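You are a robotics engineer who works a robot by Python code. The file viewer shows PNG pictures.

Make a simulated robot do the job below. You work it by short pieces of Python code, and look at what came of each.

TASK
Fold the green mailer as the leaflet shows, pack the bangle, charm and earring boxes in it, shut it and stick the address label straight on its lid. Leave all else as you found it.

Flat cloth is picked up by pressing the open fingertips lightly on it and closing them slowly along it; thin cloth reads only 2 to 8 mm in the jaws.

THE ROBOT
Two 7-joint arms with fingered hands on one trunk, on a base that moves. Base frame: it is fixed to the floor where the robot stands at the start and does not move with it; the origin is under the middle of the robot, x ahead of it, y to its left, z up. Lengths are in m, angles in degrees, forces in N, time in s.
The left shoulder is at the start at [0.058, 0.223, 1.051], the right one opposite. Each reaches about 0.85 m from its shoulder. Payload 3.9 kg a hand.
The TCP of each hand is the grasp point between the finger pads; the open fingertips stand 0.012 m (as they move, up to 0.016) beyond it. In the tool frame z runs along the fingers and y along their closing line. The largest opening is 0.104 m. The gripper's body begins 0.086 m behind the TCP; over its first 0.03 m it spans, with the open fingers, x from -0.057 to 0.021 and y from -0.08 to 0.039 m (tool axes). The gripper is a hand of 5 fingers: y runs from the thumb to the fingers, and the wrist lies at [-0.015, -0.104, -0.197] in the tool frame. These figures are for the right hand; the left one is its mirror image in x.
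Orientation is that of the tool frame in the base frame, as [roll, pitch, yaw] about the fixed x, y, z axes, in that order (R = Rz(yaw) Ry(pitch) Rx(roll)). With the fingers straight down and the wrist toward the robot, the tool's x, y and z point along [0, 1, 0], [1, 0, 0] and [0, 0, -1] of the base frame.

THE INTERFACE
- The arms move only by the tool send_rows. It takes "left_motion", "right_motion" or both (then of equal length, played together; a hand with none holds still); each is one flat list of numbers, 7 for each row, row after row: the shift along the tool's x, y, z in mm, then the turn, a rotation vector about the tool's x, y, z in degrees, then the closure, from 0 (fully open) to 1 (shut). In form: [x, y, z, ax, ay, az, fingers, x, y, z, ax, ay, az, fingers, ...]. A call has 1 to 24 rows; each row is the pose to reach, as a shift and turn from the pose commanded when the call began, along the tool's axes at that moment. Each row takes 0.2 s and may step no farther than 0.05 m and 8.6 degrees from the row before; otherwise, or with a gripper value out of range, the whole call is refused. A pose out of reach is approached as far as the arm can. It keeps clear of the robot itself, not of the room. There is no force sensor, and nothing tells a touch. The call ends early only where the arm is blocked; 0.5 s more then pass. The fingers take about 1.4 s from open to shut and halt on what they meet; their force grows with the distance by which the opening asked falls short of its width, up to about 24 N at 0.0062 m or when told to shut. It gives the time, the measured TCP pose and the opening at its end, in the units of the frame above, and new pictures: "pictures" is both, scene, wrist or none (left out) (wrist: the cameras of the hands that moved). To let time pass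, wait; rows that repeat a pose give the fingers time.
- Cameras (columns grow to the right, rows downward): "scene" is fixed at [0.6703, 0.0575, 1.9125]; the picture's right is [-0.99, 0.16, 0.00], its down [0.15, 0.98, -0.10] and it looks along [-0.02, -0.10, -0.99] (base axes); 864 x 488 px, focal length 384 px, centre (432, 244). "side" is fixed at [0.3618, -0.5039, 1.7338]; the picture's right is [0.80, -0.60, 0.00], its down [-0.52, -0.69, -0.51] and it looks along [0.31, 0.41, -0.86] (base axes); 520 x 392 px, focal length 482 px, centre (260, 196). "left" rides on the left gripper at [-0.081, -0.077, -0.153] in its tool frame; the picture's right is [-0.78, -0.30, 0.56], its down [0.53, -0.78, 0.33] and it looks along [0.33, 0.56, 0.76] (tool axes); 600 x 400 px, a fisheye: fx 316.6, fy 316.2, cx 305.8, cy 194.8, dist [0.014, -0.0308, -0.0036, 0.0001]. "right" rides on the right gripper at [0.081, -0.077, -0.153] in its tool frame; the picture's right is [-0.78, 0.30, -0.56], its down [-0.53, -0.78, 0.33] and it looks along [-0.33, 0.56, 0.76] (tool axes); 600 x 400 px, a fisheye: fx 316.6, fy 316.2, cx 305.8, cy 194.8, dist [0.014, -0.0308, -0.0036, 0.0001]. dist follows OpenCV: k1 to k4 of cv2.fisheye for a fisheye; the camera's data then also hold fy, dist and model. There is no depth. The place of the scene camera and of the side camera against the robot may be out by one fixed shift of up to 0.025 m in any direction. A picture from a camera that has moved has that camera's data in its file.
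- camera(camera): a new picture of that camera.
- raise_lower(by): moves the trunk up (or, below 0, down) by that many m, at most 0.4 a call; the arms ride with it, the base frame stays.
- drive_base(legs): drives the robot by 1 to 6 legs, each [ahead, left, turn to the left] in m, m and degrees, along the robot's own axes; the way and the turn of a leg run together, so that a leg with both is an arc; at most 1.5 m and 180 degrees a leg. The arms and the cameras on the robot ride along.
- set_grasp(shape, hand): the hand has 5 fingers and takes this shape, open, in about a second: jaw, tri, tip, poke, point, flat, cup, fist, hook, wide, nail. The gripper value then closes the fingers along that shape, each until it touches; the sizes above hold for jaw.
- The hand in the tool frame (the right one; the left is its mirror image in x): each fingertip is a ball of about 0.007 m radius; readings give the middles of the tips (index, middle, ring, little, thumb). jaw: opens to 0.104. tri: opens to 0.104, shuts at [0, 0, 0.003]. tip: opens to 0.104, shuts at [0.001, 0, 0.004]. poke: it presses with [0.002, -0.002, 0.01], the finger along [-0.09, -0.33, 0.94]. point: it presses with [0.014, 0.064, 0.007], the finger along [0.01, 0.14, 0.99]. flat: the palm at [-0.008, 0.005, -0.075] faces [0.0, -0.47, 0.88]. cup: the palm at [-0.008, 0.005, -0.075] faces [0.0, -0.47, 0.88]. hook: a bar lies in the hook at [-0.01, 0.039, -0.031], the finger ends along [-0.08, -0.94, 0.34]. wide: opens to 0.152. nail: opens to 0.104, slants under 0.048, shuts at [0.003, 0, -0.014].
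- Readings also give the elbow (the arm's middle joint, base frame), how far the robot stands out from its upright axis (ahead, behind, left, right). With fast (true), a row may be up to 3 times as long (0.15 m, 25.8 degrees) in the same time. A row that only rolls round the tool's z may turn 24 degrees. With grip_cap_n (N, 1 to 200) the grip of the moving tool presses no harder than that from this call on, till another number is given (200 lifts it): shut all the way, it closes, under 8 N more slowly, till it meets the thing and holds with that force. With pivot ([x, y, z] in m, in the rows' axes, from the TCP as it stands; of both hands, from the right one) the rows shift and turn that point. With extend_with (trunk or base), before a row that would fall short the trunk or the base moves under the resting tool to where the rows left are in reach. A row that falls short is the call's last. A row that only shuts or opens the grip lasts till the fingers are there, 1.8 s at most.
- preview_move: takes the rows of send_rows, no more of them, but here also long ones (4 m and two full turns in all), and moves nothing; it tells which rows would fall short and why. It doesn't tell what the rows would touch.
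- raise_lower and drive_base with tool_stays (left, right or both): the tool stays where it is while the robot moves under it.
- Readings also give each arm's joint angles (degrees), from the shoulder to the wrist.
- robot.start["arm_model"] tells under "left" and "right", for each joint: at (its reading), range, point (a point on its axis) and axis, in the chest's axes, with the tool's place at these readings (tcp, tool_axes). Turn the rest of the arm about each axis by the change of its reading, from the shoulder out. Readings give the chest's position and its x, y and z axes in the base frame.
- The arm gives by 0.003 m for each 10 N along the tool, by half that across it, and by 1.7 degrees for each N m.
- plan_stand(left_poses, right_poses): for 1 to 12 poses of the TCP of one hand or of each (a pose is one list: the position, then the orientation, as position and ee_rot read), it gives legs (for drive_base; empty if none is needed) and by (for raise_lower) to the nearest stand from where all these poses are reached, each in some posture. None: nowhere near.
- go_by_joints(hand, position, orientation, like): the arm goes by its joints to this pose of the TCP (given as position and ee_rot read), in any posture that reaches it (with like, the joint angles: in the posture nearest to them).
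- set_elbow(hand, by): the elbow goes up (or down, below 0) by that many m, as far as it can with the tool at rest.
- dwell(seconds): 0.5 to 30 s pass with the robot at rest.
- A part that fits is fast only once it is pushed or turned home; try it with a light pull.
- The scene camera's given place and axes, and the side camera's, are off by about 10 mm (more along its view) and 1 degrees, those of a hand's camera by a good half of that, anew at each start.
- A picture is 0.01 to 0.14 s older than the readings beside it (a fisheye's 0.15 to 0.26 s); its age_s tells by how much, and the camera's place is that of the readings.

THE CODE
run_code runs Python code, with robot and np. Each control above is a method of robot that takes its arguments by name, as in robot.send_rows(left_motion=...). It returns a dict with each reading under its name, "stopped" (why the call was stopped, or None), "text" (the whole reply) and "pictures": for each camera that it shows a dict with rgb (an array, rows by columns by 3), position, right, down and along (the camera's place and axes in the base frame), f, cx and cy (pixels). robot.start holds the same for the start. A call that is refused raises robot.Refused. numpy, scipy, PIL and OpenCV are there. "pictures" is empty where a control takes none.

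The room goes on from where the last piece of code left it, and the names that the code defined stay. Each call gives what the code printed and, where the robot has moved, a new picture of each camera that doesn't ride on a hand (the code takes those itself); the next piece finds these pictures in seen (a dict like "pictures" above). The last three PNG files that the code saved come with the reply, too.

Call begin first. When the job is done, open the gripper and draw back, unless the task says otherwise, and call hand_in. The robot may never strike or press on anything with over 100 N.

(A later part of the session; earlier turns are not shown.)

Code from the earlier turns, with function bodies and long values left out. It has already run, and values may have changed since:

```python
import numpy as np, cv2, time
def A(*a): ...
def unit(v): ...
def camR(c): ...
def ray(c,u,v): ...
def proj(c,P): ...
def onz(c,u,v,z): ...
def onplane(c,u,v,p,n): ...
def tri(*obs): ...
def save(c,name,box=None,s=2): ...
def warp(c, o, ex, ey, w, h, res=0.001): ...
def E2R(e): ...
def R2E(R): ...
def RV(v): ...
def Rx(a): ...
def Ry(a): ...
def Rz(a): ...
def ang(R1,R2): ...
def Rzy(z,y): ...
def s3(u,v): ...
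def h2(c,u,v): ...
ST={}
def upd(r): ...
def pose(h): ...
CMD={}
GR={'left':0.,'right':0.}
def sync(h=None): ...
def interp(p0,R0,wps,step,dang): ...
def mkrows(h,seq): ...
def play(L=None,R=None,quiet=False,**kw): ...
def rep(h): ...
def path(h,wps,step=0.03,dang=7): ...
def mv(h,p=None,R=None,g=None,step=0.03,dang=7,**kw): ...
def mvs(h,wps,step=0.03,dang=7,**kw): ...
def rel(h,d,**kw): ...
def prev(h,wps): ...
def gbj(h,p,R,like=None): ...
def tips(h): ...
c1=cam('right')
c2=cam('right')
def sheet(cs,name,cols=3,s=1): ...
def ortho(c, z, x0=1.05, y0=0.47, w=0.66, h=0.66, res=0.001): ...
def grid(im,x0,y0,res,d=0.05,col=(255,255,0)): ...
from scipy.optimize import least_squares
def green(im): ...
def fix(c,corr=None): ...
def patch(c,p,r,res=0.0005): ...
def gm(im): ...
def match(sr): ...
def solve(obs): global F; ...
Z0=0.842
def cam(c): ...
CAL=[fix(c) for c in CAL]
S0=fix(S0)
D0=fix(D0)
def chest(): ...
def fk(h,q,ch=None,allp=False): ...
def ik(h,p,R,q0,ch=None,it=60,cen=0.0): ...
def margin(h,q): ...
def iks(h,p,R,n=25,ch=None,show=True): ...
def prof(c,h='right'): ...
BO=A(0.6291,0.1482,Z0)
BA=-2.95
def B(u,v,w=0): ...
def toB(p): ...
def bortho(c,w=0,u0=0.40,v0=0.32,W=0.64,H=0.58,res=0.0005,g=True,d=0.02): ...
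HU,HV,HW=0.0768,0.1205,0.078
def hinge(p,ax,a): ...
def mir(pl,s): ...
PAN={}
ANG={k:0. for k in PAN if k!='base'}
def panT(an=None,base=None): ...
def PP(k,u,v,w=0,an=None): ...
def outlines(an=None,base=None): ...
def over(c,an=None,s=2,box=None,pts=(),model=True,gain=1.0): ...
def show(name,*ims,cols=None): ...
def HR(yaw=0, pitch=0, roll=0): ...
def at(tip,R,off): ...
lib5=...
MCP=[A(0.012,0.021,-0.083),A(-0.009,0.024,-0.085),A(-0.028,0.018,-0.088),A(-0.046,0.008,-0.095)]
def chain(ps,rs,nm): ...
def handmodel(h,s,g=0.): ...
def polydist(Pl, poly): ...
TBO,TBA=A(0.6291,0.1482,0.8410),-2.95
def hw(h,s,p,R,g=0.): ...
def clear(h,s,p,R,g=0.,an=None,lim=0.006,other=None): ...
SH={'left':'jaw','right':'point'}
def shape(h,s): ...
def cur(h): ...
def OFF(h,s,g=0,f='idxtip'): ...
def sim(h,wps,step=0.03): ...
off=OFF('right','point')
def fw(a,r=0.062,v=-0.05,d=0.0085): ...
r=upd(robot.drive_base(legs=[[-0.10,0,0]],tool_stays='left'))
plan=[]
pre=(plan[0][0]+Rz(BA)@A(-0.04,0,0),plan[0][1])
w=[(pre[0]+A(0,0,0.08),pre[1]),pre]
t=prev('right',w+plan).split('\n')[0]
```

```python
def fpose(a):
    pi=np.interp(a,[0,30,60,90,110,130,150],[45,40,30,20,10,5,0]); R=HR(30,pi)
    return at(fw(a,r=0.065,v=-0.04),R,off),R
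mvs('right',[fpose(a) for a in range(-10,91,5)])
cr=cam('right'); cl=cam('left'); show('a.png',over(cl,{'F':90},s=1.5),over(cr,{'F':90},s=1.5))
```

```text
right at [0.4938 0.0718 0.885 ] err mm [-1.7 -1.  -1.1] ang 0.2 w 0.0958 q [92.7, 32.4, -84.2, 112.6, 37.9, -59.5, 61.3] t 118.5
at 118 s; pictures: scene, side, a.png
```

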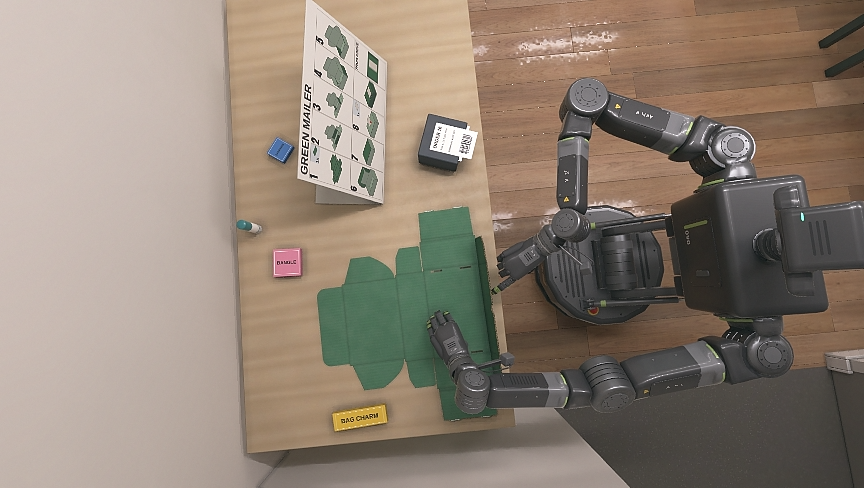

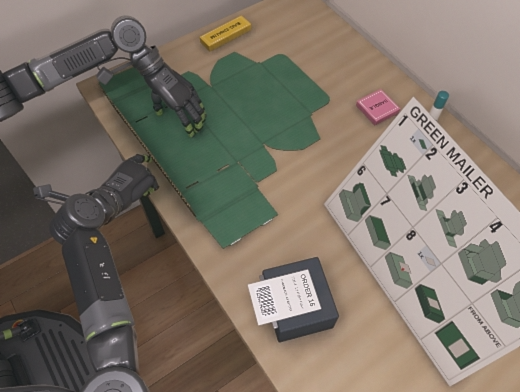

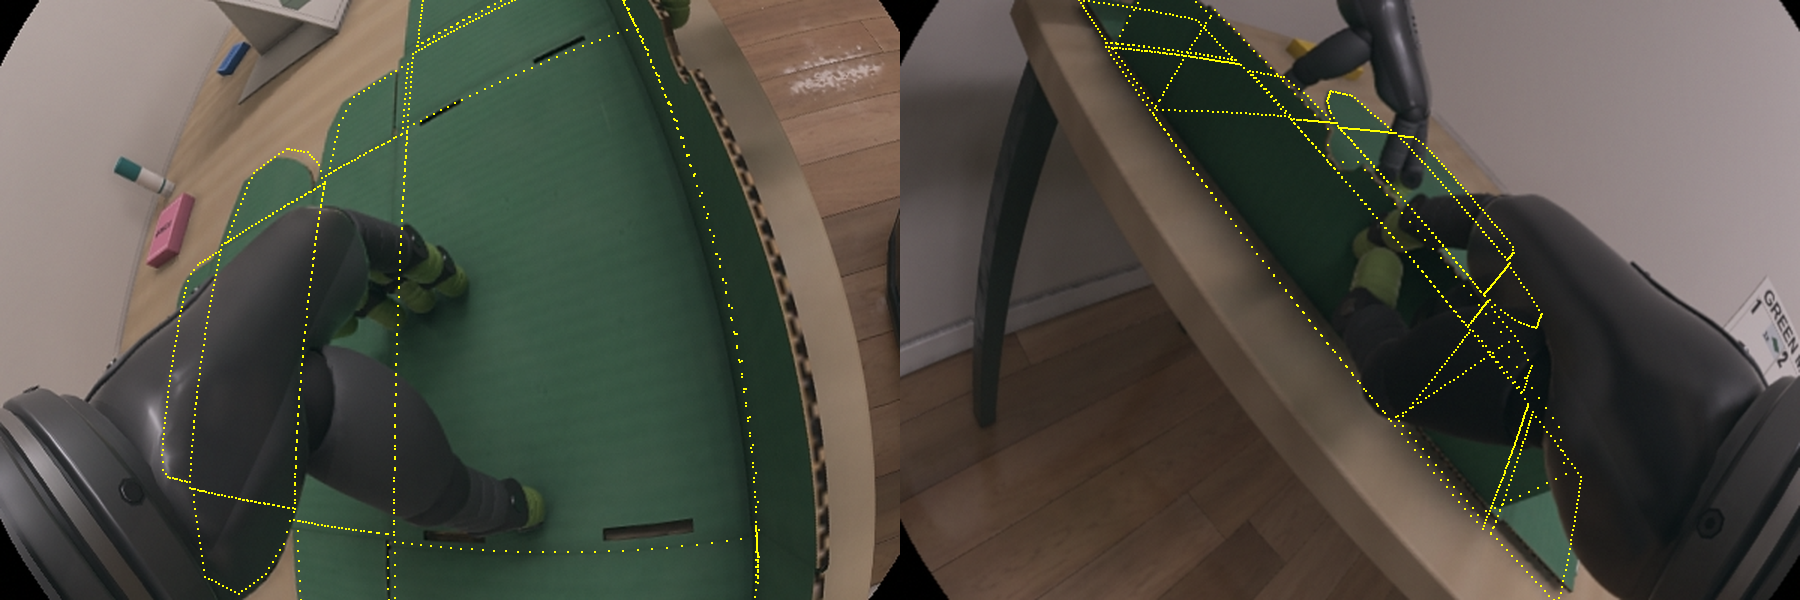

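```python
lib6=r'''
from scipy.ndimage import map_coordinates
def samples(step=0.006):
    o=[]
    for k,(pa,hp,ax,pl) in PAN.items():
        pl=np.array(pl)
        for a,b in zip(pl,np.roll(pl,-1,0)):
            n=max(1,int(np.linalg.norm(b-a)/step)); d=(b-a)/np.linalg.norm(b-a)
            for t in (np.arange(n)+.5)/n:
                p=a+(b-a)*t; o.append((k,p[0],p[1],d[0],d[1]))
    return o
SM=samples(); SMK=np.array([s[0] for s in SM]); SMP=np.array([[s[1],s[2],-0.001,1] for s in SM]); SMD=np.array([[s[3],s[4],0,0] for s in SM])
def smpts(an,base=None):
    Ts=panT(an,base); Pn=np.zeros((len(SM),3)); Dn=Pn.copy()
    for k,T in Ts.items():
        i=SMK==k; Pn[i]=(SMP[i]@T.T)[:,:3]; Dn[i]=(SMD[i]@T.T)[:,:3]
    return Pn,Dn,Ts
def inpoly(q,poly):
    poly=np.array(poly); ins=np.zeros(len(q),bool)
    for a,b in zip(poly,np.roll(poly,-1,0)):
        ins^=((a[1]>q[:,1])!=(b[1]>q[:,1]))&(q[:,0]<(b[0]-a[0])*(q[:,1]-a[1])/(b[1]-a[1]+1e-12)+a[0])
    return ins
def visible(c,Pn,Ts):
    vis=np.ones(len(Pn),bool); o=A(c['position'])
    for k,T in Ts.items():
        a=(o-T[:3,3])@T[:3,:3]; b=(Pn-T[:3,3])@T[:3,:3]
        t=a[2]/(a[2]-b[:,2]+1e-12); q=a+t[:,None]*(b-a)
        vis&=~((t>0)&(t<1)&(np.abs(b[:,2])>0.004)&inpoly(q[:,:2],PAN[k][3]))
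    return vis
def gmask(rgb):
    f=cv2.GaussianBlur(rgb.astype(np.float32),(0,0),0.7)+2
    g=(f[...,1]-f[...,0])/(f[...,1]+f[...,0]); b=(f[...,2]-f[...,0])/(f[...,2]+f[...,0])
    return np.clip((g-0.02)/0.1,0,1)*(b>-0.02), f
def baseT(x):
    T=np.eye(4); T[:3,:3]=Rz(x[2])@Rx(x[4])@Ry(x[5]); T[:3,3]=[x[0],x[1],Z0+x[3]]; return T
def fit(cs,free=(),pose=True,tilt=False,rng=(0.014,0.008,0.005,0.003),an0=None,store=True,skip=()):
    global BO,BA
    an=dict(ANG); an.update(an0 or {}); x=A(BO[0],BO[1],BA,0,0,0); free=list(free)
    pre=[]
    for c in cs:
        g,f=gmask(c['rgb']); lum=np.log(f.sum(2))
        bad=((g<0.1)&((f[...,0]-f[...,2])<0.1*f[...,0])&(f.max(2)<125))|((f[...,1]>f[...,0])&(f[...,0]>1.35*f[...,2]))
        bad=cv2.dilate(cv2.morphologyEx(bad.astype(np.uint8),cv2.MORPH_OPEN,np.ones((4,4))),np.ones((5,5)))
        pre.append((g,f/f.sum(2,keepdims=True),lum,bad))
    for r_ in rng:
        Pn,Dn,Ts=smpts(an,baseT(x)); ob=[]
        for c,(g,ch,lum,bad) in zip(cs,pre):
            uv=proj(c,Pn); t=proj(c,Pn+Dn*0.001)-uv; tl=np.linalg.norm(t,axis=1)+1e-9; n=np.c_[-t[:,1],t[:,0]]/tl[:,None]
            H,W=g.shape; sc=c['f']/np.linalg.norm(Pn-c['position'],axis=1)
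            ok=visible(c,Pn,Ts)&(uv[:,0]>6)&(uv[:,0]<W-6)&(uv[:,1]>6)&(uv[:,1]<H-6)&(tl>0.3*sc*0.001)&~np.isin(SMK,skip)
            i=np.where(ok)[0]
            s=np.linspace(-1,1,41)[None]*np.maximum(2.0,r_*sc[i])[:,None]
            def sm(im,d): return map_coordinates(im,[uv[i,1,None]+(s+d)*n[i,1,None],uv[i,0,None]+(s+d)*n[i,0,None]],order=1,mode='nearest')
            e=np.abs(sm(ch[...,0],1)-sm(ch[...,0],-1))*8+np.abs(sm(lum,1)-sm(lum,-1))
            e*=(np.maximum(sm(g,2.5),sm(g,-2.5))>0.5)*(sm(bad.astype(np.float32),0)<0.5)
            j=(e*(1-0.3*np.abs(np.linspace(-1,1,41)))).argmax(1); ar=np.arange(len(i)); k=(e[ar,j]>0.22)&(j>0)&(j<40)
            i2=i[k]; ob.append((c,i2,uv[i2]+s[ar,j][k,None]*n[i2],n[i2],np.maximum(0.7,0.0015*sc[i2])))
        idx=([0,1,2] if pose else [])+([3,4,5] if tilt else []); sca=A(1e-3,1e-3,.3,1e-3,.3,.3)
        def un(z):
            x2=x.copy(); x2[idx]+=z[:len(idx)]*sca[idx]; a=dict(an)
            for k,v in zip(free,z[len(idx):]): a[k]+=v
            return x2,a
        def res(z):
            x2,a=un(z); P2=smpts(a,baseT(x2))[0]
            return np.concatenate([((proj(c,P2[i])-m)*n).sum(1)/w for c,i,m,n,w in ob if len(i)]+[z*0.05])
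        s=least_squares(res,np.zeros(len(idx)+len(free)),loss='cauchy',diff_step=None,max_nfev=15)
        x,an=un(s.x)
    allk=np.concatenate([SMK[o[1]] for o in ob]); good=np.abs(s.fun[:len(allk)])<1.2
    print('fit',x[:2],round(x[2],2),('tilt',x[3:].round(4)) if tilt else '',{k:(round(float(an[k]),1),int((good&(allk==k)).sum())) for k in free},'inl',good.sum(),'/',len(good))
    if store:
        BO=A(x[0],x[1],Z0); BA=float(x[2]); ANG.update(an)
    return x,an
def look(which='sdlr'):
    return [cam({'s':'scene','d':'side','l':'left','r':'right'}[k]) for k in which]
SB=(290,170,560,450); DB=(40,0,360,280)
def ov(cs,name='a.png',an=None,model=True,cols=2,gain=1.0):
    ims=[over(c,an,s={'scene':2.2,'side':2.2}.get(c['name'],1.5),box={'scene':SB,'side':DB}.get(c['name']),model=model,gain=gain if c['name'] in('left','right') else 1) for c in cs]
    sheet(ims,name,cols=min(cols,len(ims)))
'''
open('lib6.py','w').write(lib6); exec(lib6)
cs=[cam('scene'),cam('side'),cl,cr]
fit(cs,['F'],an0={'F':80},tilt=True)
rel('right',Rz(BA)@A(-0.07,-0.02,0.02))
cs=look()
for a0 in(50,65,80): fit(cs,['F'],an0={'F':a0},store=False)
ov(cs[2:],model=False)
```

```text
fit [0.6346 0.1462] -1.39 ('tilt', array([ 0.0037, -0.1667,  0.7231])) {'F': (80.9, 224)} inl 1291 / 1575
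right at [0.4273 0.0528 0.9047] err mm [ 2.3 -1.7 -1.4] ang 0.2 w 0.0 q [94.6, 38.4, -82.7, 128.1, 38.2, -68.1, 66.9] t 119.8
fit [0.6333 0.1461] -1.21  {'F': (45.8, 160)} inl 1268 / 1461
fit [0.6331 0.1461] -1.2  {'F': (55.1, 59)} inl 1109 / 1293
fit [0.6332 0.1462] -1.24  {'F': (83.1, 52)} inl 1033 / 1205
at 120 s; pictures: scene, side, a.png
```

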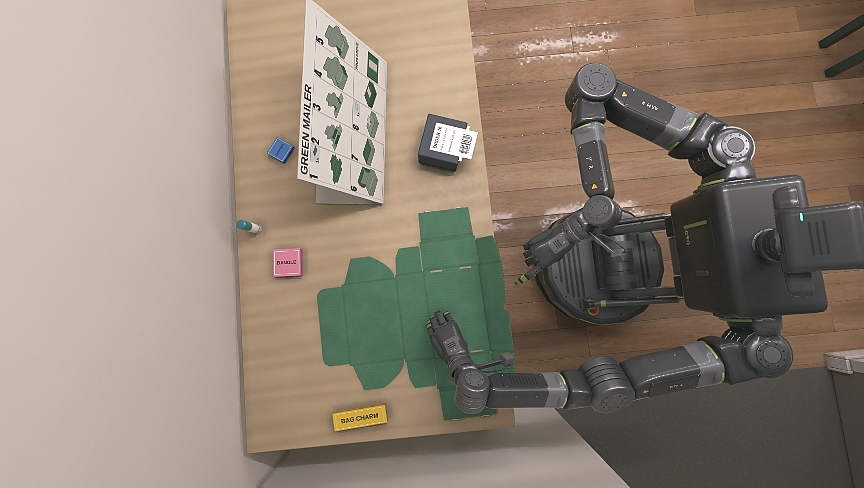

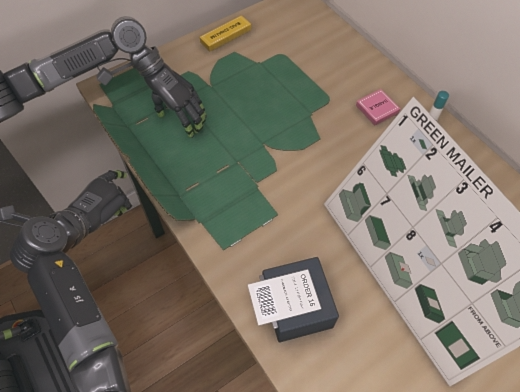

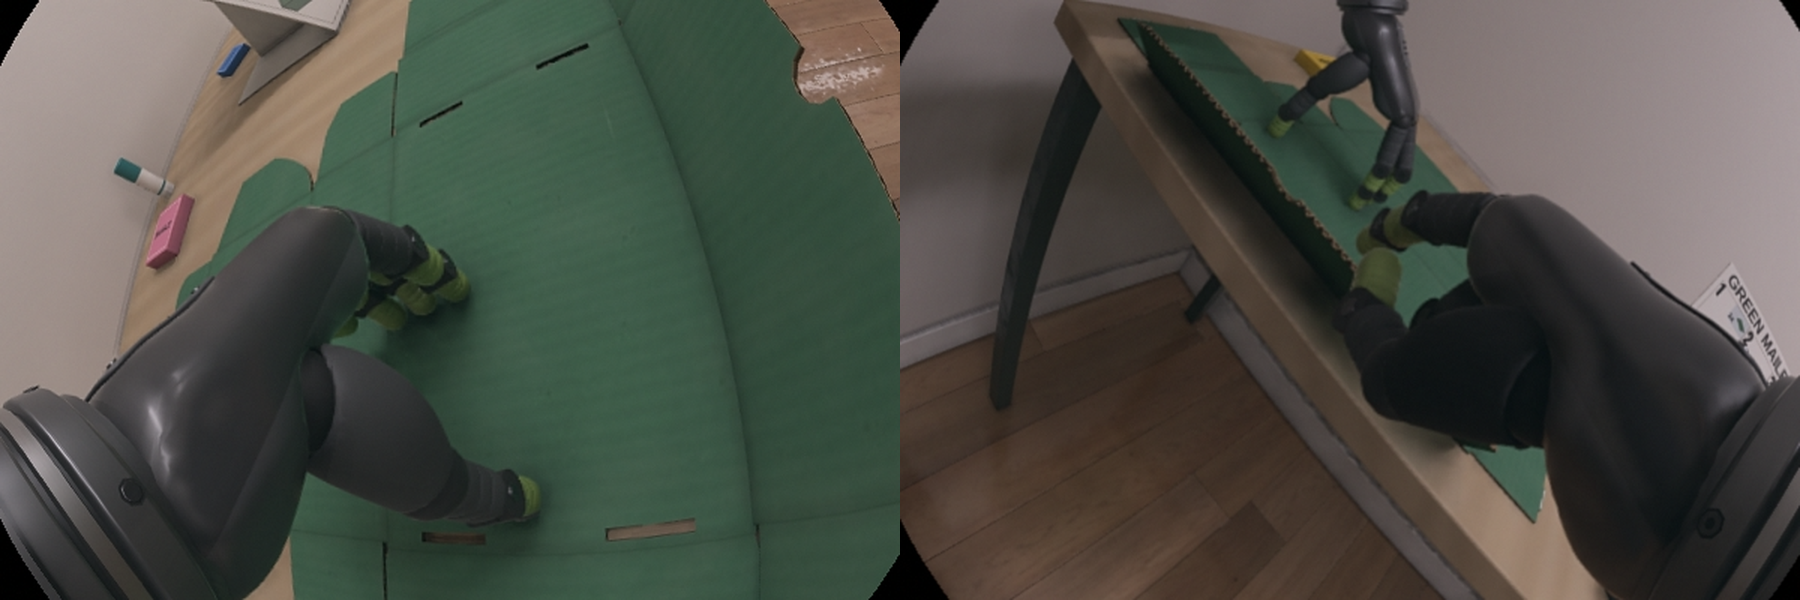

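```python
fit(cs,['F'],an0={'F':46})
mv('left',CMD['left'][0]+A(0,0,0.025),quiet=True)
r=upd(robot.drive_base(legs=[[0.06,0,0]],tool_stays='both')); print(r['stopped'],ST['robot x, y, heading']); sync()
mv('left',B(0.012,0.03,0.025),HR(-80,-0.5),quiet=True)
mv('left',B(0.012,0.03,0.005),step=0.005); print(ST['left_elbow'],ST['left_fingertips'])
def fpose(a):
    pi=np.interp(a,[0,30,60,90,110,130,150],[45,40,30,20,10,5,0]); R=HR(30,pi)
    return at(fw(a,r=0.066,v=-0.045,d=0.0095),R,off),R
for a in (35,90,125,135): print(clear('right','point',*fpose(a),an={'F':a},other=cur('left')),clear(*cur('left'),an={'F':a}))
p,R=fpose(30)
mvs('right',[(p+A(-0.03,0,0.0),R)]+[fpose(a) for a in range(30,126,5)])
print(ST['right_fingertips'][0]); rep('left')
cs=look(); fit(cs,['F'],an0={'F':120},tilt=True); ov(cs[2:])
```

```text
fit [0.6333 0.1461] -1.22  {'F': (45.8, 159)} inl 1266 / 1458
None [-0.0011, 0.0897, -3.4]
left at [0.6471 0.1744 0.8531] err mm [ 1.2 -1.5  6.1] ang 0.9 w 0.0878 q [81.4, 20.7, -45.8, 57.0, 82.9, -85.6, -51.1] t 125.7
[0.3775, 0.3933, 0.9657] [[-0.0058, 0.051, 0.004], [0.0112, 0.0511, 0.004], [0.0267, 0.052, 0.0001], [0.0432, 0.0526, -0.0164], [0.0004, -0.0517, 0.0028]]
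{'F:idx': 1, 'F:idxtip': 1} {'base:idx': 0, 'base:idxtip': -6, 'base:mid': 0, 'base:midtip': -6, 'base:ring': 4, 'base:ringtip': -2, 'base:th': 4, 'base:thtip': -4, 'TABLE:idx': 2, 'TABLE:idxtip': -5, 'TABLE:mid': 1, 'TABLE:midtip': -5, 'TABLE:ring': 5, 'TABLE:ringtip': -1, 'TABLE:th': 5, 'TABLE:thtip': -3}
{'F:idx': 5, 'F:idxtip': 1} {'base:idx': 0, 'base:idxtip': -6, 'base:mid': 0, 'base:midtip': -6, 'base:ring': 4, 'base:ringtip': -2, 'base:th': 4, 'base:thtip': -4, 'TABLE:idx': 2, 'TABLE:idxtip': -5, 'TABLE:mid': 1, 'TABLE:midtip': -5, 'TABLE:ring': 5, 'TABLE:ringtip': -1, 'TABLE:th': 5, 'TABLE:thtip': -3}
{'F:idxtip': 1} {'base:idx': 0, 'base:idxtip': -6, 'base:mid': 0, 'base:midtip': -6, 'base:ring': 4, 'base:ringtip': -2, 'base:th': 4, 'base:thtip': -4, 'TABLE:idx': 2, 'TABLE:idxtip': -5, 'TABLE:mid': 1, 'TABLE:midtip': -5, 'TABLE:ring': 5, 'TABLE:ringtip': -1, 'TABLE:th': 5, 'TABLE:thtip': -3}
{'F:idxtip': 1} {'base:idx': 0, 'base:idxtip': -6, 'base:mid': 0, 'base:midtip': -6, 'base:ring': 4, 'base:ringtip': -2, 'base:th': 4, 'base:thtip': -4, 'TABLE:idx': 2, 'TABLE:idxtip': -5, 'TABLE:mid': 1, 'TABLE:midtip': -5, 'TABLE:ring': 5, 'TABLE:ringtip': -1, 'TABLE:th': 5, 'TABLE:thtip': -3}
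right at [0.5355 0.0595 0.8977] err mm [-2.1  0.2  2.3] ang 0.6 w 0.0961 q [103.5, 30.4, -88.8, 107.1, 61.2, -62.1, 52.2] t 130.8
[0.0145, 0.0631, -0.0006]
left at [0.6474 0.1739 0.8533] err mm [ 1.5 -2.   6.3] ang 1.4 w 0.088 q [81.1, 20.6, -45.8, 56.9, 82.8, -85.2, -51.0] t 130.8
fit [0.6341 0.1454] -0.93 ('tilt', array([ 0.0004,  0.0717, -0.2302])) {'F': (119.3, 223)} inl 1310 / 1456
at 131 s; pictures: scene, side, a.png
```

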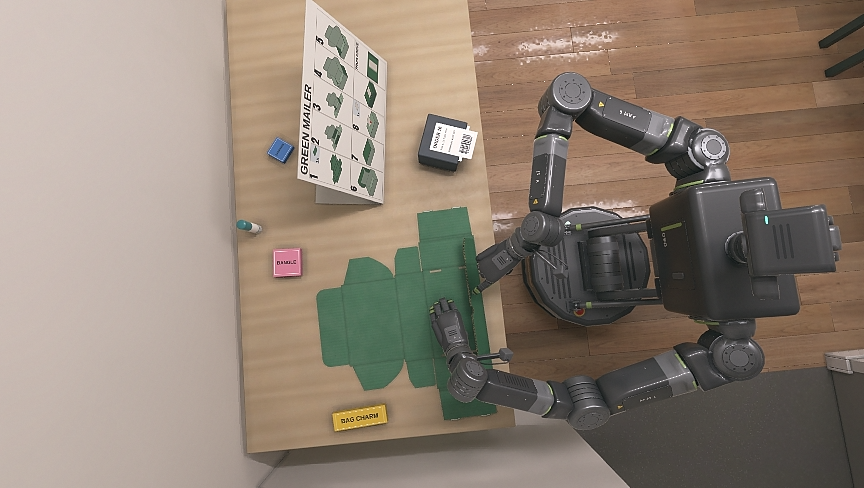

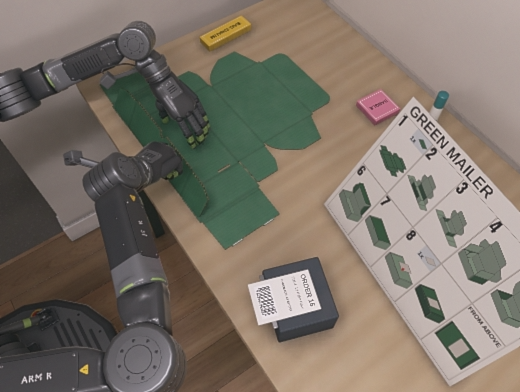

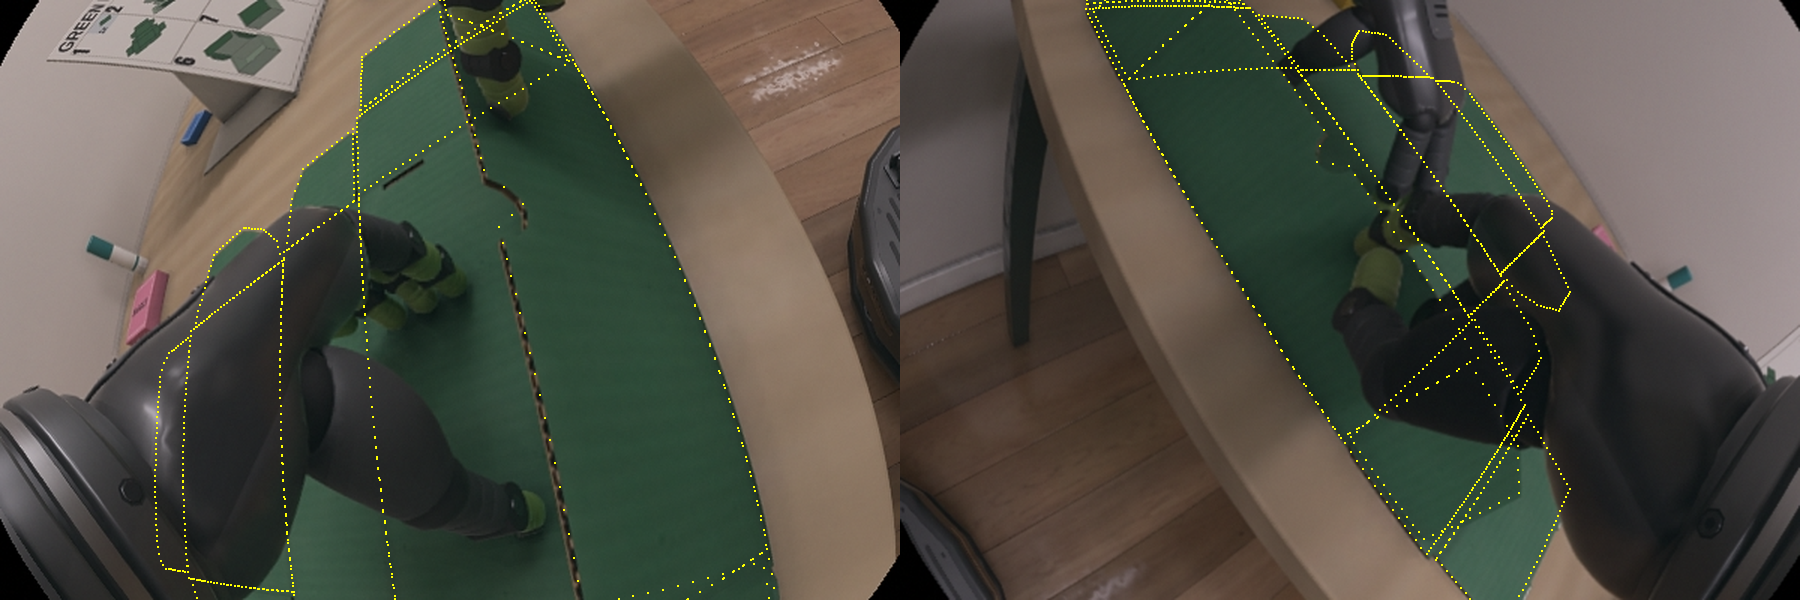

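```python
mvs('right',[fpose(a) for a in range(115,49,-10)])
def fitscan(cs,k,rngs,extra=(),**kw):
    import io,contextlib
    best=None
    for a0 in rngs:
        b=io.StringIO()
        with contextlib.redirect_stdout(b): x,an=fit(cs,[k,*extra],an0={k:a0},store=False,rng=(0.012,0.005),pose=False)
        n=int(b.getvalue().split('inl')[1].split('/')[0])
        if best is None or n>best[0]: best=(n,an)
    return fit(cs,[k,*extra],an0=best[1],rng=(0.006,0.003),**kw)
cs=look(); fitscan(cs,'F',[60,75,90])
upd(robot.dwell(seconds=10))
cs=look(); fit(cs,['F']);
```

```text
right at [0.4707 0.0625 0.8595] err mm [-0.1 -1.1  1.4] ang 0.3 w 0.0961 q [84.8, 40.3, -91.0, 133.3, 8.2, -62.8, 78.6] t 132.8
fit [0.6356 0.1457] -0.98  {'F': (80.2, 212)} inl 1260 / 1488
fit [0.6356 0.1461] -1.02  {'F': (80.2, 207)} inl 1247 / 1463
at 143 s; pictures: scene, side
```

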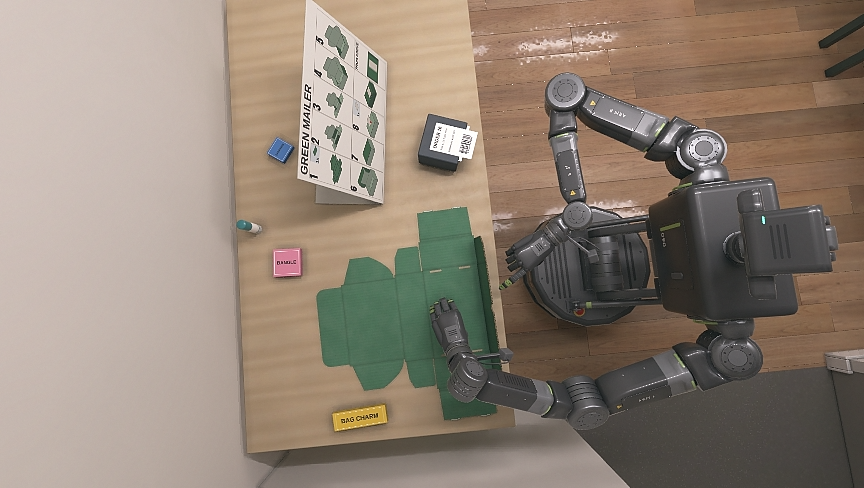

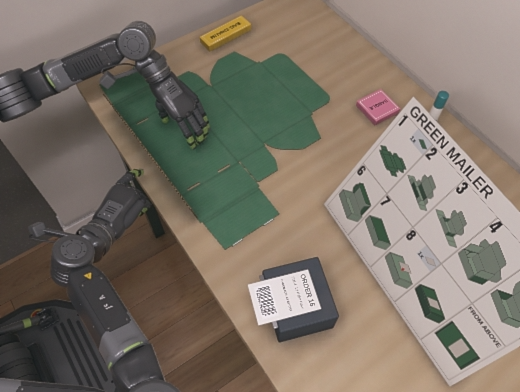

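```python
mvs('right',[fpose(a) for a in list(range(65,131,10))+[130,133,135]])
cs=look(); fit(cs,['F'],an0={'F':129})
mvs('right',[fpose(a) for a in range(125,59,-10)])
cs=look(); fit(cs,['F'],an0={'F':89});
```

```text
right at [0.5489 0.0593 0.894 ] err mm [-1.   0.7  2. ] ang 0.8 w 0.0961 q [105.7, 28.9, -90.6, 102.7, 65.9, -61.0, 48.5] t 145.2
fit [0.6338 0.1459] -0.94  {'F': (130.3, 225)} inl 1242 / 1368
right at [0.4789 0.0605 0.8693] err mm [ 0.9 -2.5  0.8] ang 0.4 w 0.0 q [90.2, 39.9, -92.2, 131.2, 16.0, -61.5, 77.9] t 147.2
fit [0.6348 0.146 ] -0.98  {'F': (89.7, 206)} inl 1219 / 1378
at 147 s; pictures: scene, side
```

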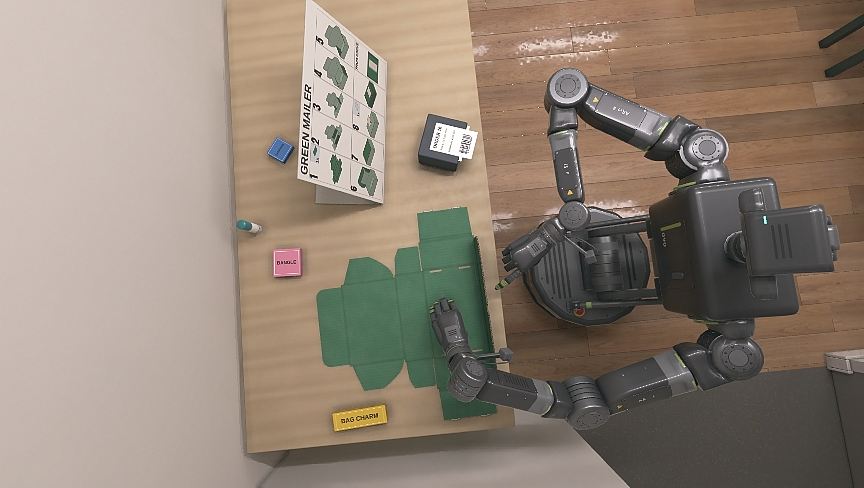

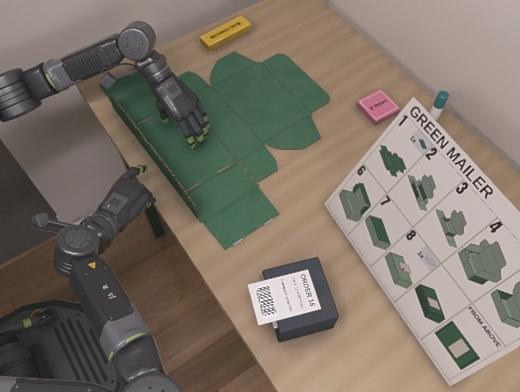

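```python
c1,c2=fix(c1),fix(c2)
def s3(u,v): return (S0,220+(u+.5)/3-.5,(v+.5)/3-.5)
def TB(p): return (A(p)-TBO)@Rz(TBA)
LF={'bl':tri(s3(489,611),(D0,325,206),h2(CAL[0],1072,120),h2(CAL[1],525,108),h2(c1,158,337)),
    'tl':tri(s3(233,537),(D0,415,97)),
    'br':tri(s3(503,184),(D0,449,385),h2(c1,622,802)),
    'back':tri(s3(288,609),h2(CAL[0],957,3))}
for k,v in LF.items(): print(k,v,TB(v[0]))
show('a.png',over(S0,s=6,box=(400,95,500,185),model=False),over(D0,s=5,box=(235,245,355,353),model=False))
show('b.png',over(CAL[1],s=4,box=(220,95,370,250),model=False),over(c1,s=4,box=(0,245,160,400),model=False))
```

```text
bl (array([ 0.7916, -0.1795,  0.842 ]), [0.0005, 0.0039, 0.0016, 0.0013, 0.0023]) [ 0.1792 -0.3189  0.001 ]
tl (array([ 0.9402, -0.2036,  1.102 ]), [0.0025, 0.0025]) [ 0.3288 -0.3353  0.261 ]
br (array([ 0.7206, -0.5911,  0.849 ]), [0.0013, 0.0013, 0.0016]) [ 0.1294 -0.7336  0.008 ]
back (array([ 0.9785, -0.2098,  0.8412]), [0.0001, 0.0001]) [ 0.3673 -0.3395  0.0002]
at 147 s; pictures: a.png, b.png
```

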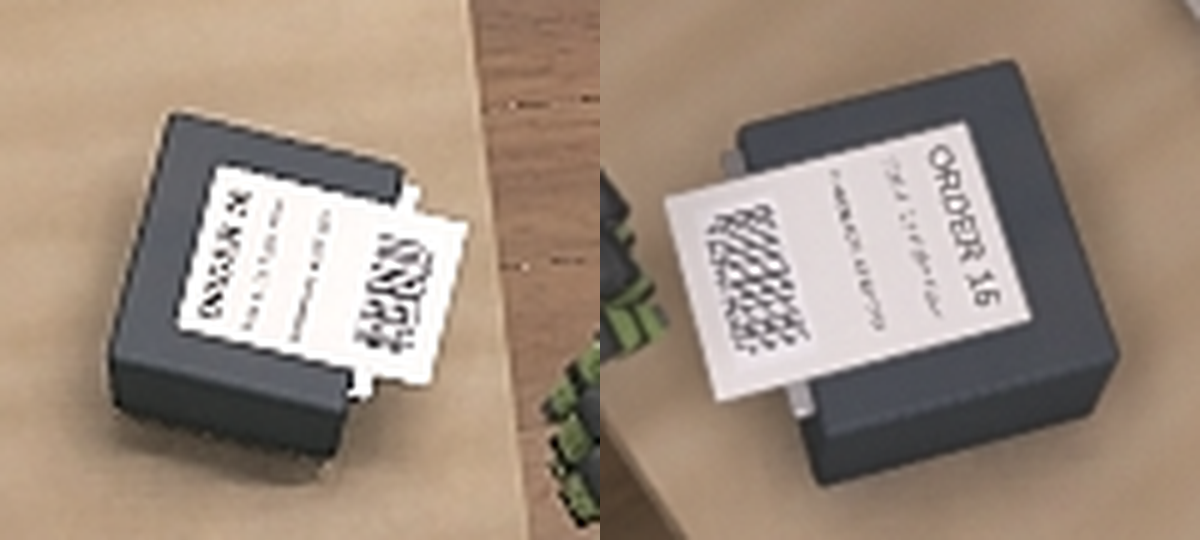

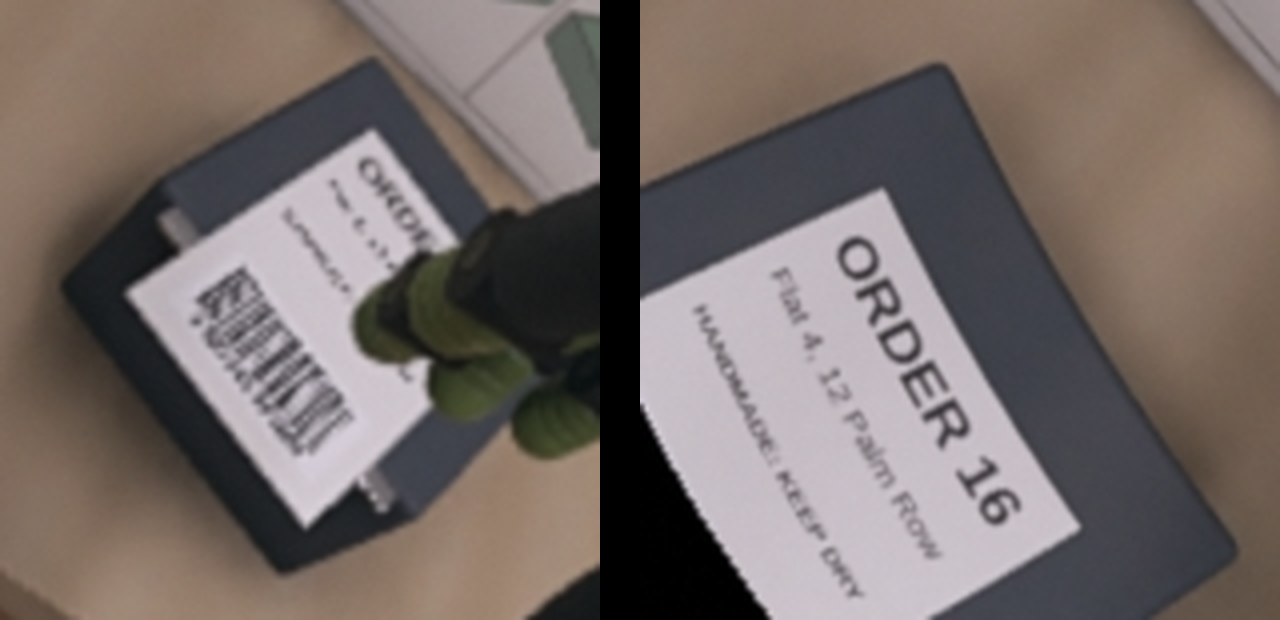

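```python
def q(c,u,v,s,box,du=0): return (c,box[0]+(u-du+.5)/s-.5,box[1]+(v+.5)/s-.5)
a=lambda u,v:q(S0,u,v,6,(400,95)); b=lambda u,v:q(D0,u,v,5,(235,245),600); c_=lambda u,v:q(CAL[1],u,v,4,(220,95)); d_=lambda u,v:q(c1,u,v,4,(0,245),640)
LAB={'farL':tri(a(178,327),b(1031,320)),'farL2':tri(a(178,327),b(967,122),c_(375,127),d_(884,187)),
     'farR':tri(a(219,165),b(1031,320),d_(1082,526)),
     'nearL':tri(a(428,386),b(665,196),c_(124,290)),'nearR':tri(a(470,222),b(717,402),c_(305,529)),
     'dfarL':tri(a(108,352),b(1017,60),c_(377,57),d_(945,63)),'dfarR':tri(a(172,112),b(1120,355),d_(1240,553)),'dnearL':tri(a(350,408),b(738,130),c_(160,182))}
for k,v in LAB.items(): print(k,v,TB(v[0]))
def obst(W,r):
    # leaflet as two sheets, dispenser as a box, wall as a half space
    out={}
    bl,tl,br,bk=[LF[k][0] for k in('bl','tl','br','back')]; ex=unit((br-bl)*A(1,1,0)); Lw=0.425
    for nm,a in(('LEAF',bl),('LEAFB',bk)):
        ey=unit(tl-a-ex*((tl-a)@ex)); R=np.array([ex,ey,np.cross(ex,ey)]).T; hgt=(tl-a)@ey
        out[nm]=polydist((W-a)@R,[(0,0),(Lw,0),(Lw,hgt),(0,hgt)])-r
    o=LAB['dfarL'][0]; ex=unit((LAB['dnearL'][0]-o)*A(1,1,0)); ey=np.cross([0,0,1],ex); R=np.array([ex,ey,[0,0,1]]).T
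    qq=(W-o)@R; out['DISP']=np.linalg.norm(np.maximum(0,np.maximum(A(0,0,-0.1)-qq,qq-A(0.14,0.115,0.003))),axis=1)-r
    qq=(W-TBO)@Rz(TBA); out['WALL']=np.linalg.norm(np.maximum(0,np.c_[-0.36-qq[:,0],0.425-qq[:,1]]),axis=1)-r
    return out
def clear2(h,s,p,R,g=0.,an=None,other=None,lim=0.006,olim=0.03):
    out=clear(h,s,p,R,g,an,lim,other); W,r,nm=hw(h,s,p,R,g)
    for k,d in obst(W,r).items():
        if d.min()<olim: out[k+':'+nm[d.argmin()]]=round(d.min()*1000)
    return out
def armW(h,q,ch=None):
    pts=fk(h,q,ch,True)[2]; W=np.r_[np.linspace(pts[1],pts[3],10),np.linspace(pts[3],pts[5],12)]
    return W,np.r_[np.linspace(.065,.07,10),np.linspace(.07,.045,12)]
def armclear(h,q=None,an=None,ch=None):
    W,r=armW(h,A(ST[h+'_joint angles']) if q is None else q,ch); o={k:d.min() for k,d in obst(W,r).items()}
    qq=(W-TBO)@Rz(TBA); o['TABLE']=(np.linalg.norm(np.maximum(0,np.c_[-0.123-qq[:,0],qq[:,1]-0.318,qq[:,2]]),axis=1)-r).min()
    for k,T in panT(an).items(): o[k]=(polydist((W-T[:3,3])@T[:3,:3],PAN[k][3])-r).min()
    return {k:round(v*1000) for k,v in o.items() if v<0.04}
def sim(h,wps,step=0.03,an=None,ch=None,q0=None):
    q=A(ST[h+'_joint angles']) if q0 is None else q0; worst=0; mm=999; o={}
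    for p,R,_ in path(h,wps,step):
        q,e=ik(h,p,R,q,ch); worst=max(worst,e); mm=min(mm,margin(h,q).min())
        for k,v in armclear(h,q,an,ch).items(): o[k]=min(o.get(k,99),v)
    print('sim',h,'err',round(worst,4),'margin',round(mm),o,'q',q.round(0),'elbow',fk(h,q,ch,True)[2][3]); return q
def rep(h):
    p,R=pose(h); print(h,'B',toB(p),'err',np.round((p-CMD[h][0])*1000,1),round(ang(R,CMD[h][1]),1),'w',ST[h+'_width'],'q',A(ST[h+'_joint angles']).round(0),armclear(h))
rep('left'); rep('right')
print(TB(A(0.30,0.60,0.84)))
```

```text
farL (array([ 0.6423, -0.3372,  0.7931]), [0.0076, 0.0076]) [ 0.0382 -0.484  -0.0479]
farL2 (array([ 0.6411, -0.2901,  0.9162]), [0.0009, 0.0019, 0.0003, 0.0013]) [ 0.0346 -0.4371  0.0752]
farR (array([ 0.6119, -0.3608,  0.9147]), [0.0004, 0.0013, 0.0012]) [ 0.009  -0.5093  0.0737]
nearL (array([ 0.536 , -0.2465,  0.9147]), [0.0008, 0.0011, 0.0006]) [-0.0727 -0.399   0.0737]
nearR (array([ 0.5057, -0.3178,  0.9151]), [0.0008, 0.001, 0.0004]) [-0.0992 -0.4717  0.0741]
dfarL (array([ 0.6729, -0.2824,  0.9141]), [0.001, 0.0015, 0.0008, 0.0017]) [ 0.0659 -0.4278  0.0731]
dfarR (array([ 0.6286, -0.3896,  0.9126]), [0.0001, 0.0014, 0.0013]) [ 0.0272 -0.5371  0.0716]
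dnearL (array([ 0.5722, -0.2416,  0.9148]), [0.0014, 0.0018, 0.0013]) [-0.0367 -0.3922  0.0738]
left B [0.0129 0.0278 0.0111] err [ 2.3 -2.3  6.1] 1.2 w 0.0896 q [ 81.  21. -46.  57.  83. -85. -51.] {}
right B [-0.1544 -0.0882  0.0273] err [ 0.9 -2.5  0.8] 0.4 w 0.0 q [ 90.  40. -92. 131.  16. -62.  78.] {}
[-0.3519  0.4343 -0.001 ]
at 147 s; pictures: none, as the robot has not moved
```

```python
mv('left',CMD['left'][0]+A(0,0,0.03),quiet=True)
mvs('right',[(CMD['right'][0]+A(-0.01,-0.03,0.12),None),(B(-0.05,-0.18,0.17),HR(30,0))],quiet=True)
mv('left',B(0.03,-0.01,0.035),HR(-70,-0.5),quiet=True)
r=upd(robot.drive_base(legs=[[0.13,-0.02,0]],tool_stays='both')); print(r['stopped'],ST['robot x, y, heading']); sync()
rep('left'); print(ST['left_elbow'],ST['stands out'])
shape('right','nail'); mv('right',g=0.55,quiet=True)
Rn=HR(56.6,4); nail=A(0.001,-0.022,-0.005)
edge=B(0.205,-0.169,-0.002); fwd=Rz(BA+56.6)@A(1,0,0)
pn=at(edge-0.010*fwd,Rn,nail)
sim('right',[(pn+A(0,0,0.08),Rn),(pn+0.03*fwd,Rn)])
print(clear2('right','tip',pn,Rn,0.55,other=cur('left'),lim=-1,olim=0.06))
print(prev('right',[(pn+A(0,0,0.08),Rn),(pn+0.03*fwd,Rn)]).split('\n')[0])
```

```text
None [0.1339, 0.0644, -3.3]
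left B [ 0.0362 -0.0134  0.0354] err [0. 0. 0.] 0.0 w 0.0871 q [ 72.  33. -45.  97.  78. -84. -16.] {'TABLE': 37, 'FEL': 29}
[0.4697, 0.4354, 0.9377] [0.602, 0.423, 0.469, 0.493]
sim right err 0.0021 margin 5 {} q [ 96.  -6. -75.   7. 107. -61. -55.] elbow [ 0.5034 -0.1285  1.0387]
{}
right hand would fall short: row 2 (row 2: the arm is stretched; short by 0.008 m and 0.0 degrees; the last pose is in reach with the trunk moved by -0.15 m; with extend_with the robot looks for a place from which the rows are in reach)
at 158 s; pictures: scene, side
```

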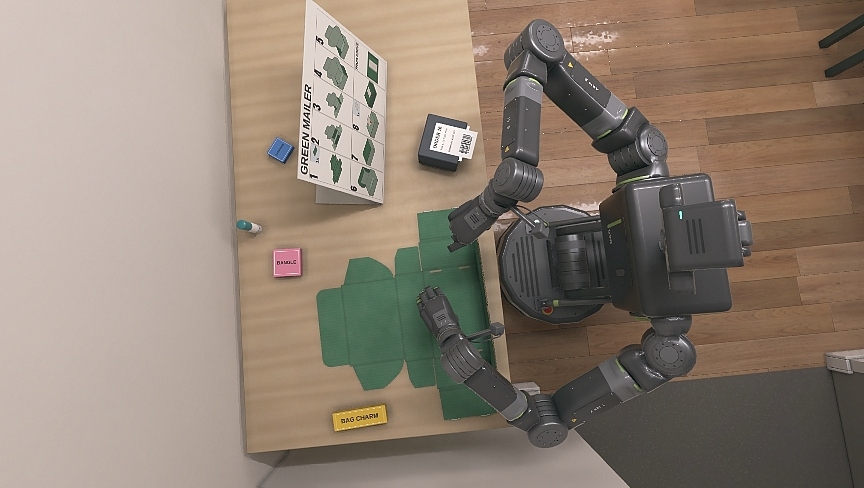

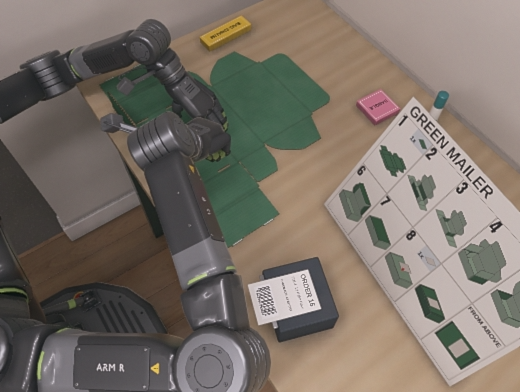

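```python
r=upd(robot.drive_base(legs=[[0.0,0.0,14]],tool_stays='both')); print(r['stopped'],ST['robot x, y, heading']); sync()
upd(robot.set_elbow(hand='left',by=0.04)); print(ST['left_elbow'],ST['stands out'])
mv('left',B(0.03,-0.01,0.02),HR(-70,-0.5),quiet=True)
mv('left',B(0.03,-0.01,0.006),step=0.005)
sim('right',[(pn+A(0,0,0.08),Rn),(pn+0.03*fwd,Rn)])
mvs('right',[(pn+A(0,0,0.08),Rn),(pn+A(0,0,0.012),Rn)])
for d in (0.006,0.004,0.002,0.0,-0.002):
    mv('right',pn+A(0,0,d),quiet=True)
    print(d,(pose('right')[0]-CMD['right'][0])*1000,A(ST['right_fingertips'])[[0,4]].ravel()*1000)
cs=look(); fit(cs,['F']); ov(cs[2:],model=False)
```

```text
None [0.128, 0.0628, 10.4]
[0.4359, 0.4309, 0.9902] [0.607, 0.422, 0.382, 0.564]
left B [ 0.0304 -0.0111  0.0124] err [ 0.4 -1.1  6.4] 0.8 w 0.0856 q [ 82.  20. -65.  83.  86. -72. -24.] {}
sim right err 0.0001 margin 21 {'DISP': 40} q [ 93.  31. -83.  53. 102. -53. -30.] elbow [ 0.5406 -0.2419  1.0267]
right B [ 0.2133 -0.1569  0.0079] err [0.8 2.4 1.4] 0.0 w 0.0475 q [ 94.  37. -82.  61. 101. -54. -27.] {}
0.006 [1.3705 2.709  1.0532] [  1.1  29.8 -13.5   1.  -31.3 -13.5]
0.004 [0.4705 1.409  1.8532] [  1.1  29.8 -13.5   1.  -31.3 -13.5]
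0.002 [1.3705 2.909  1.7532] [  1.1  29.8 -13.5   1.  -31.3 -13.5]
0.0 [-0.3295  2.109   3.0532] [  1.1  29.8 -13.5   1.  -31.3 -13.5]
-0.002 [0.9705 1.309  2.3532] [  1.1  29.8 -13.5   1.  -31.3 -13.5]
fit [0.6348 0.1458] -0.96  {'F': (90.5, 140)} inl 1069 / 1221
at 170 s; pictures: scene, side, a.png
```

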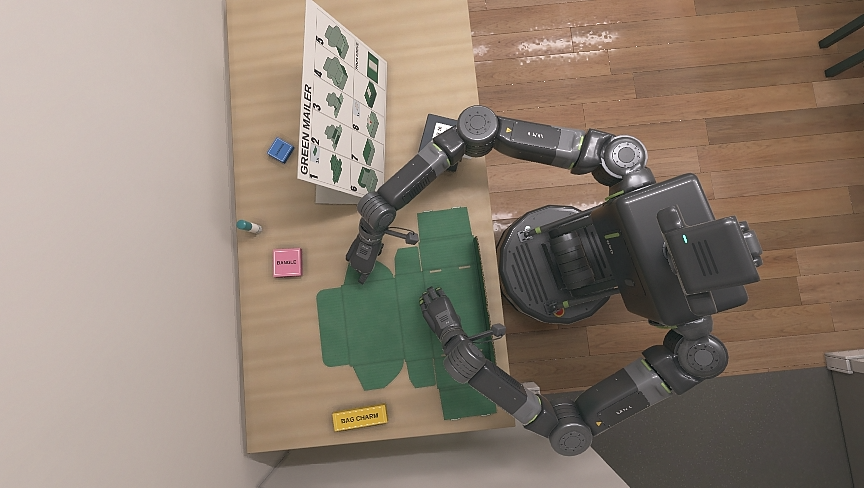

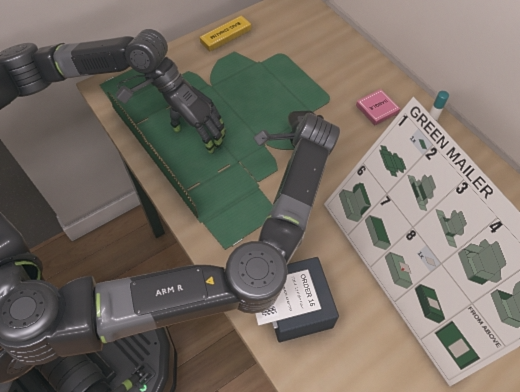

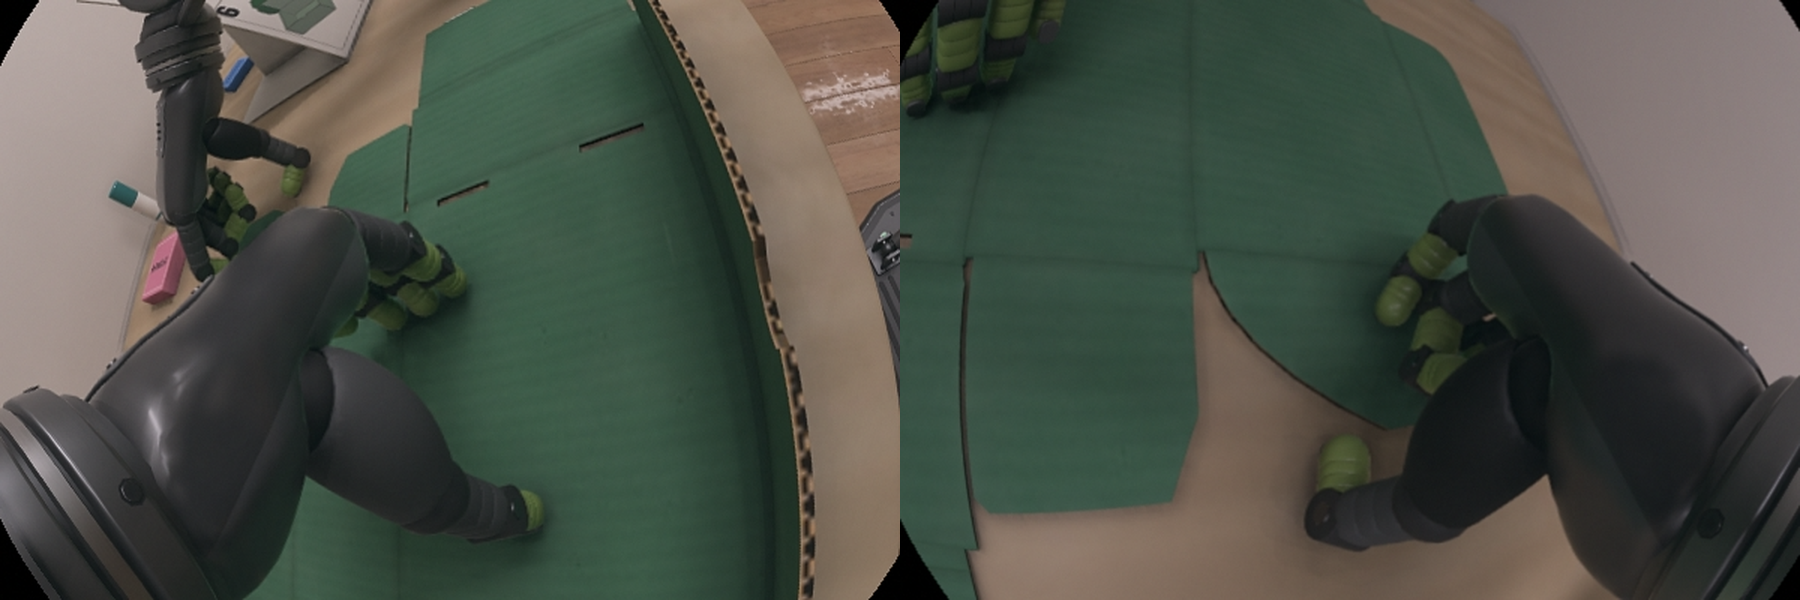

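```python
mv('right',pn+A(0,0,-0.004),quiet=True); print((pose('right')[0]-CMD['right'][0])*1000,A(ST['right_fingertips'])[[0,4]].ravel()*1000,toB(tips('right'))[[0,4],2])
ims=[]
for d in (0.008,0.014,0.020):
    mv('right',pn+A(0,0,-0.004)+d*fwd,step=0.003,quiet=True)
    print(d,(pose('right')[0]-CMD['right'][0])*1000,A(ST['right_fingertips'])[[0,4]].ravel()*1000)
    ims.append(over(cam('right'),s=3,box=(180,140,400,390),model=False,gain=1.3))
show('a.png',*ims); cs=look(); fit(cs,['WR']);
```

```text
[0.6705 1.209  3.9532] [  1.1  29.8 -13.5   1.  -31.3 -13.5] [0.01   0.0058]
0.008 [-0.0471 -0.5934  3.6532] [  1.1  29.8 -13.5   1.  -31.3 -13.5]
0.014 [-0.9352  1.4548  3.6532] [  1.1  29.8 -13.5   1.  -30.9 -14.7]
0.02 [-1.6234 -0.397   3.0532] [  1.1  29.8 -13.5   1.1 -32.6 -13.7]
fit [0.6343 0.1453] -0.3  {'WR': (-0.5, 53)} inl 1052 / 1177
at 173 s; pictures: scene, side, a.png
```

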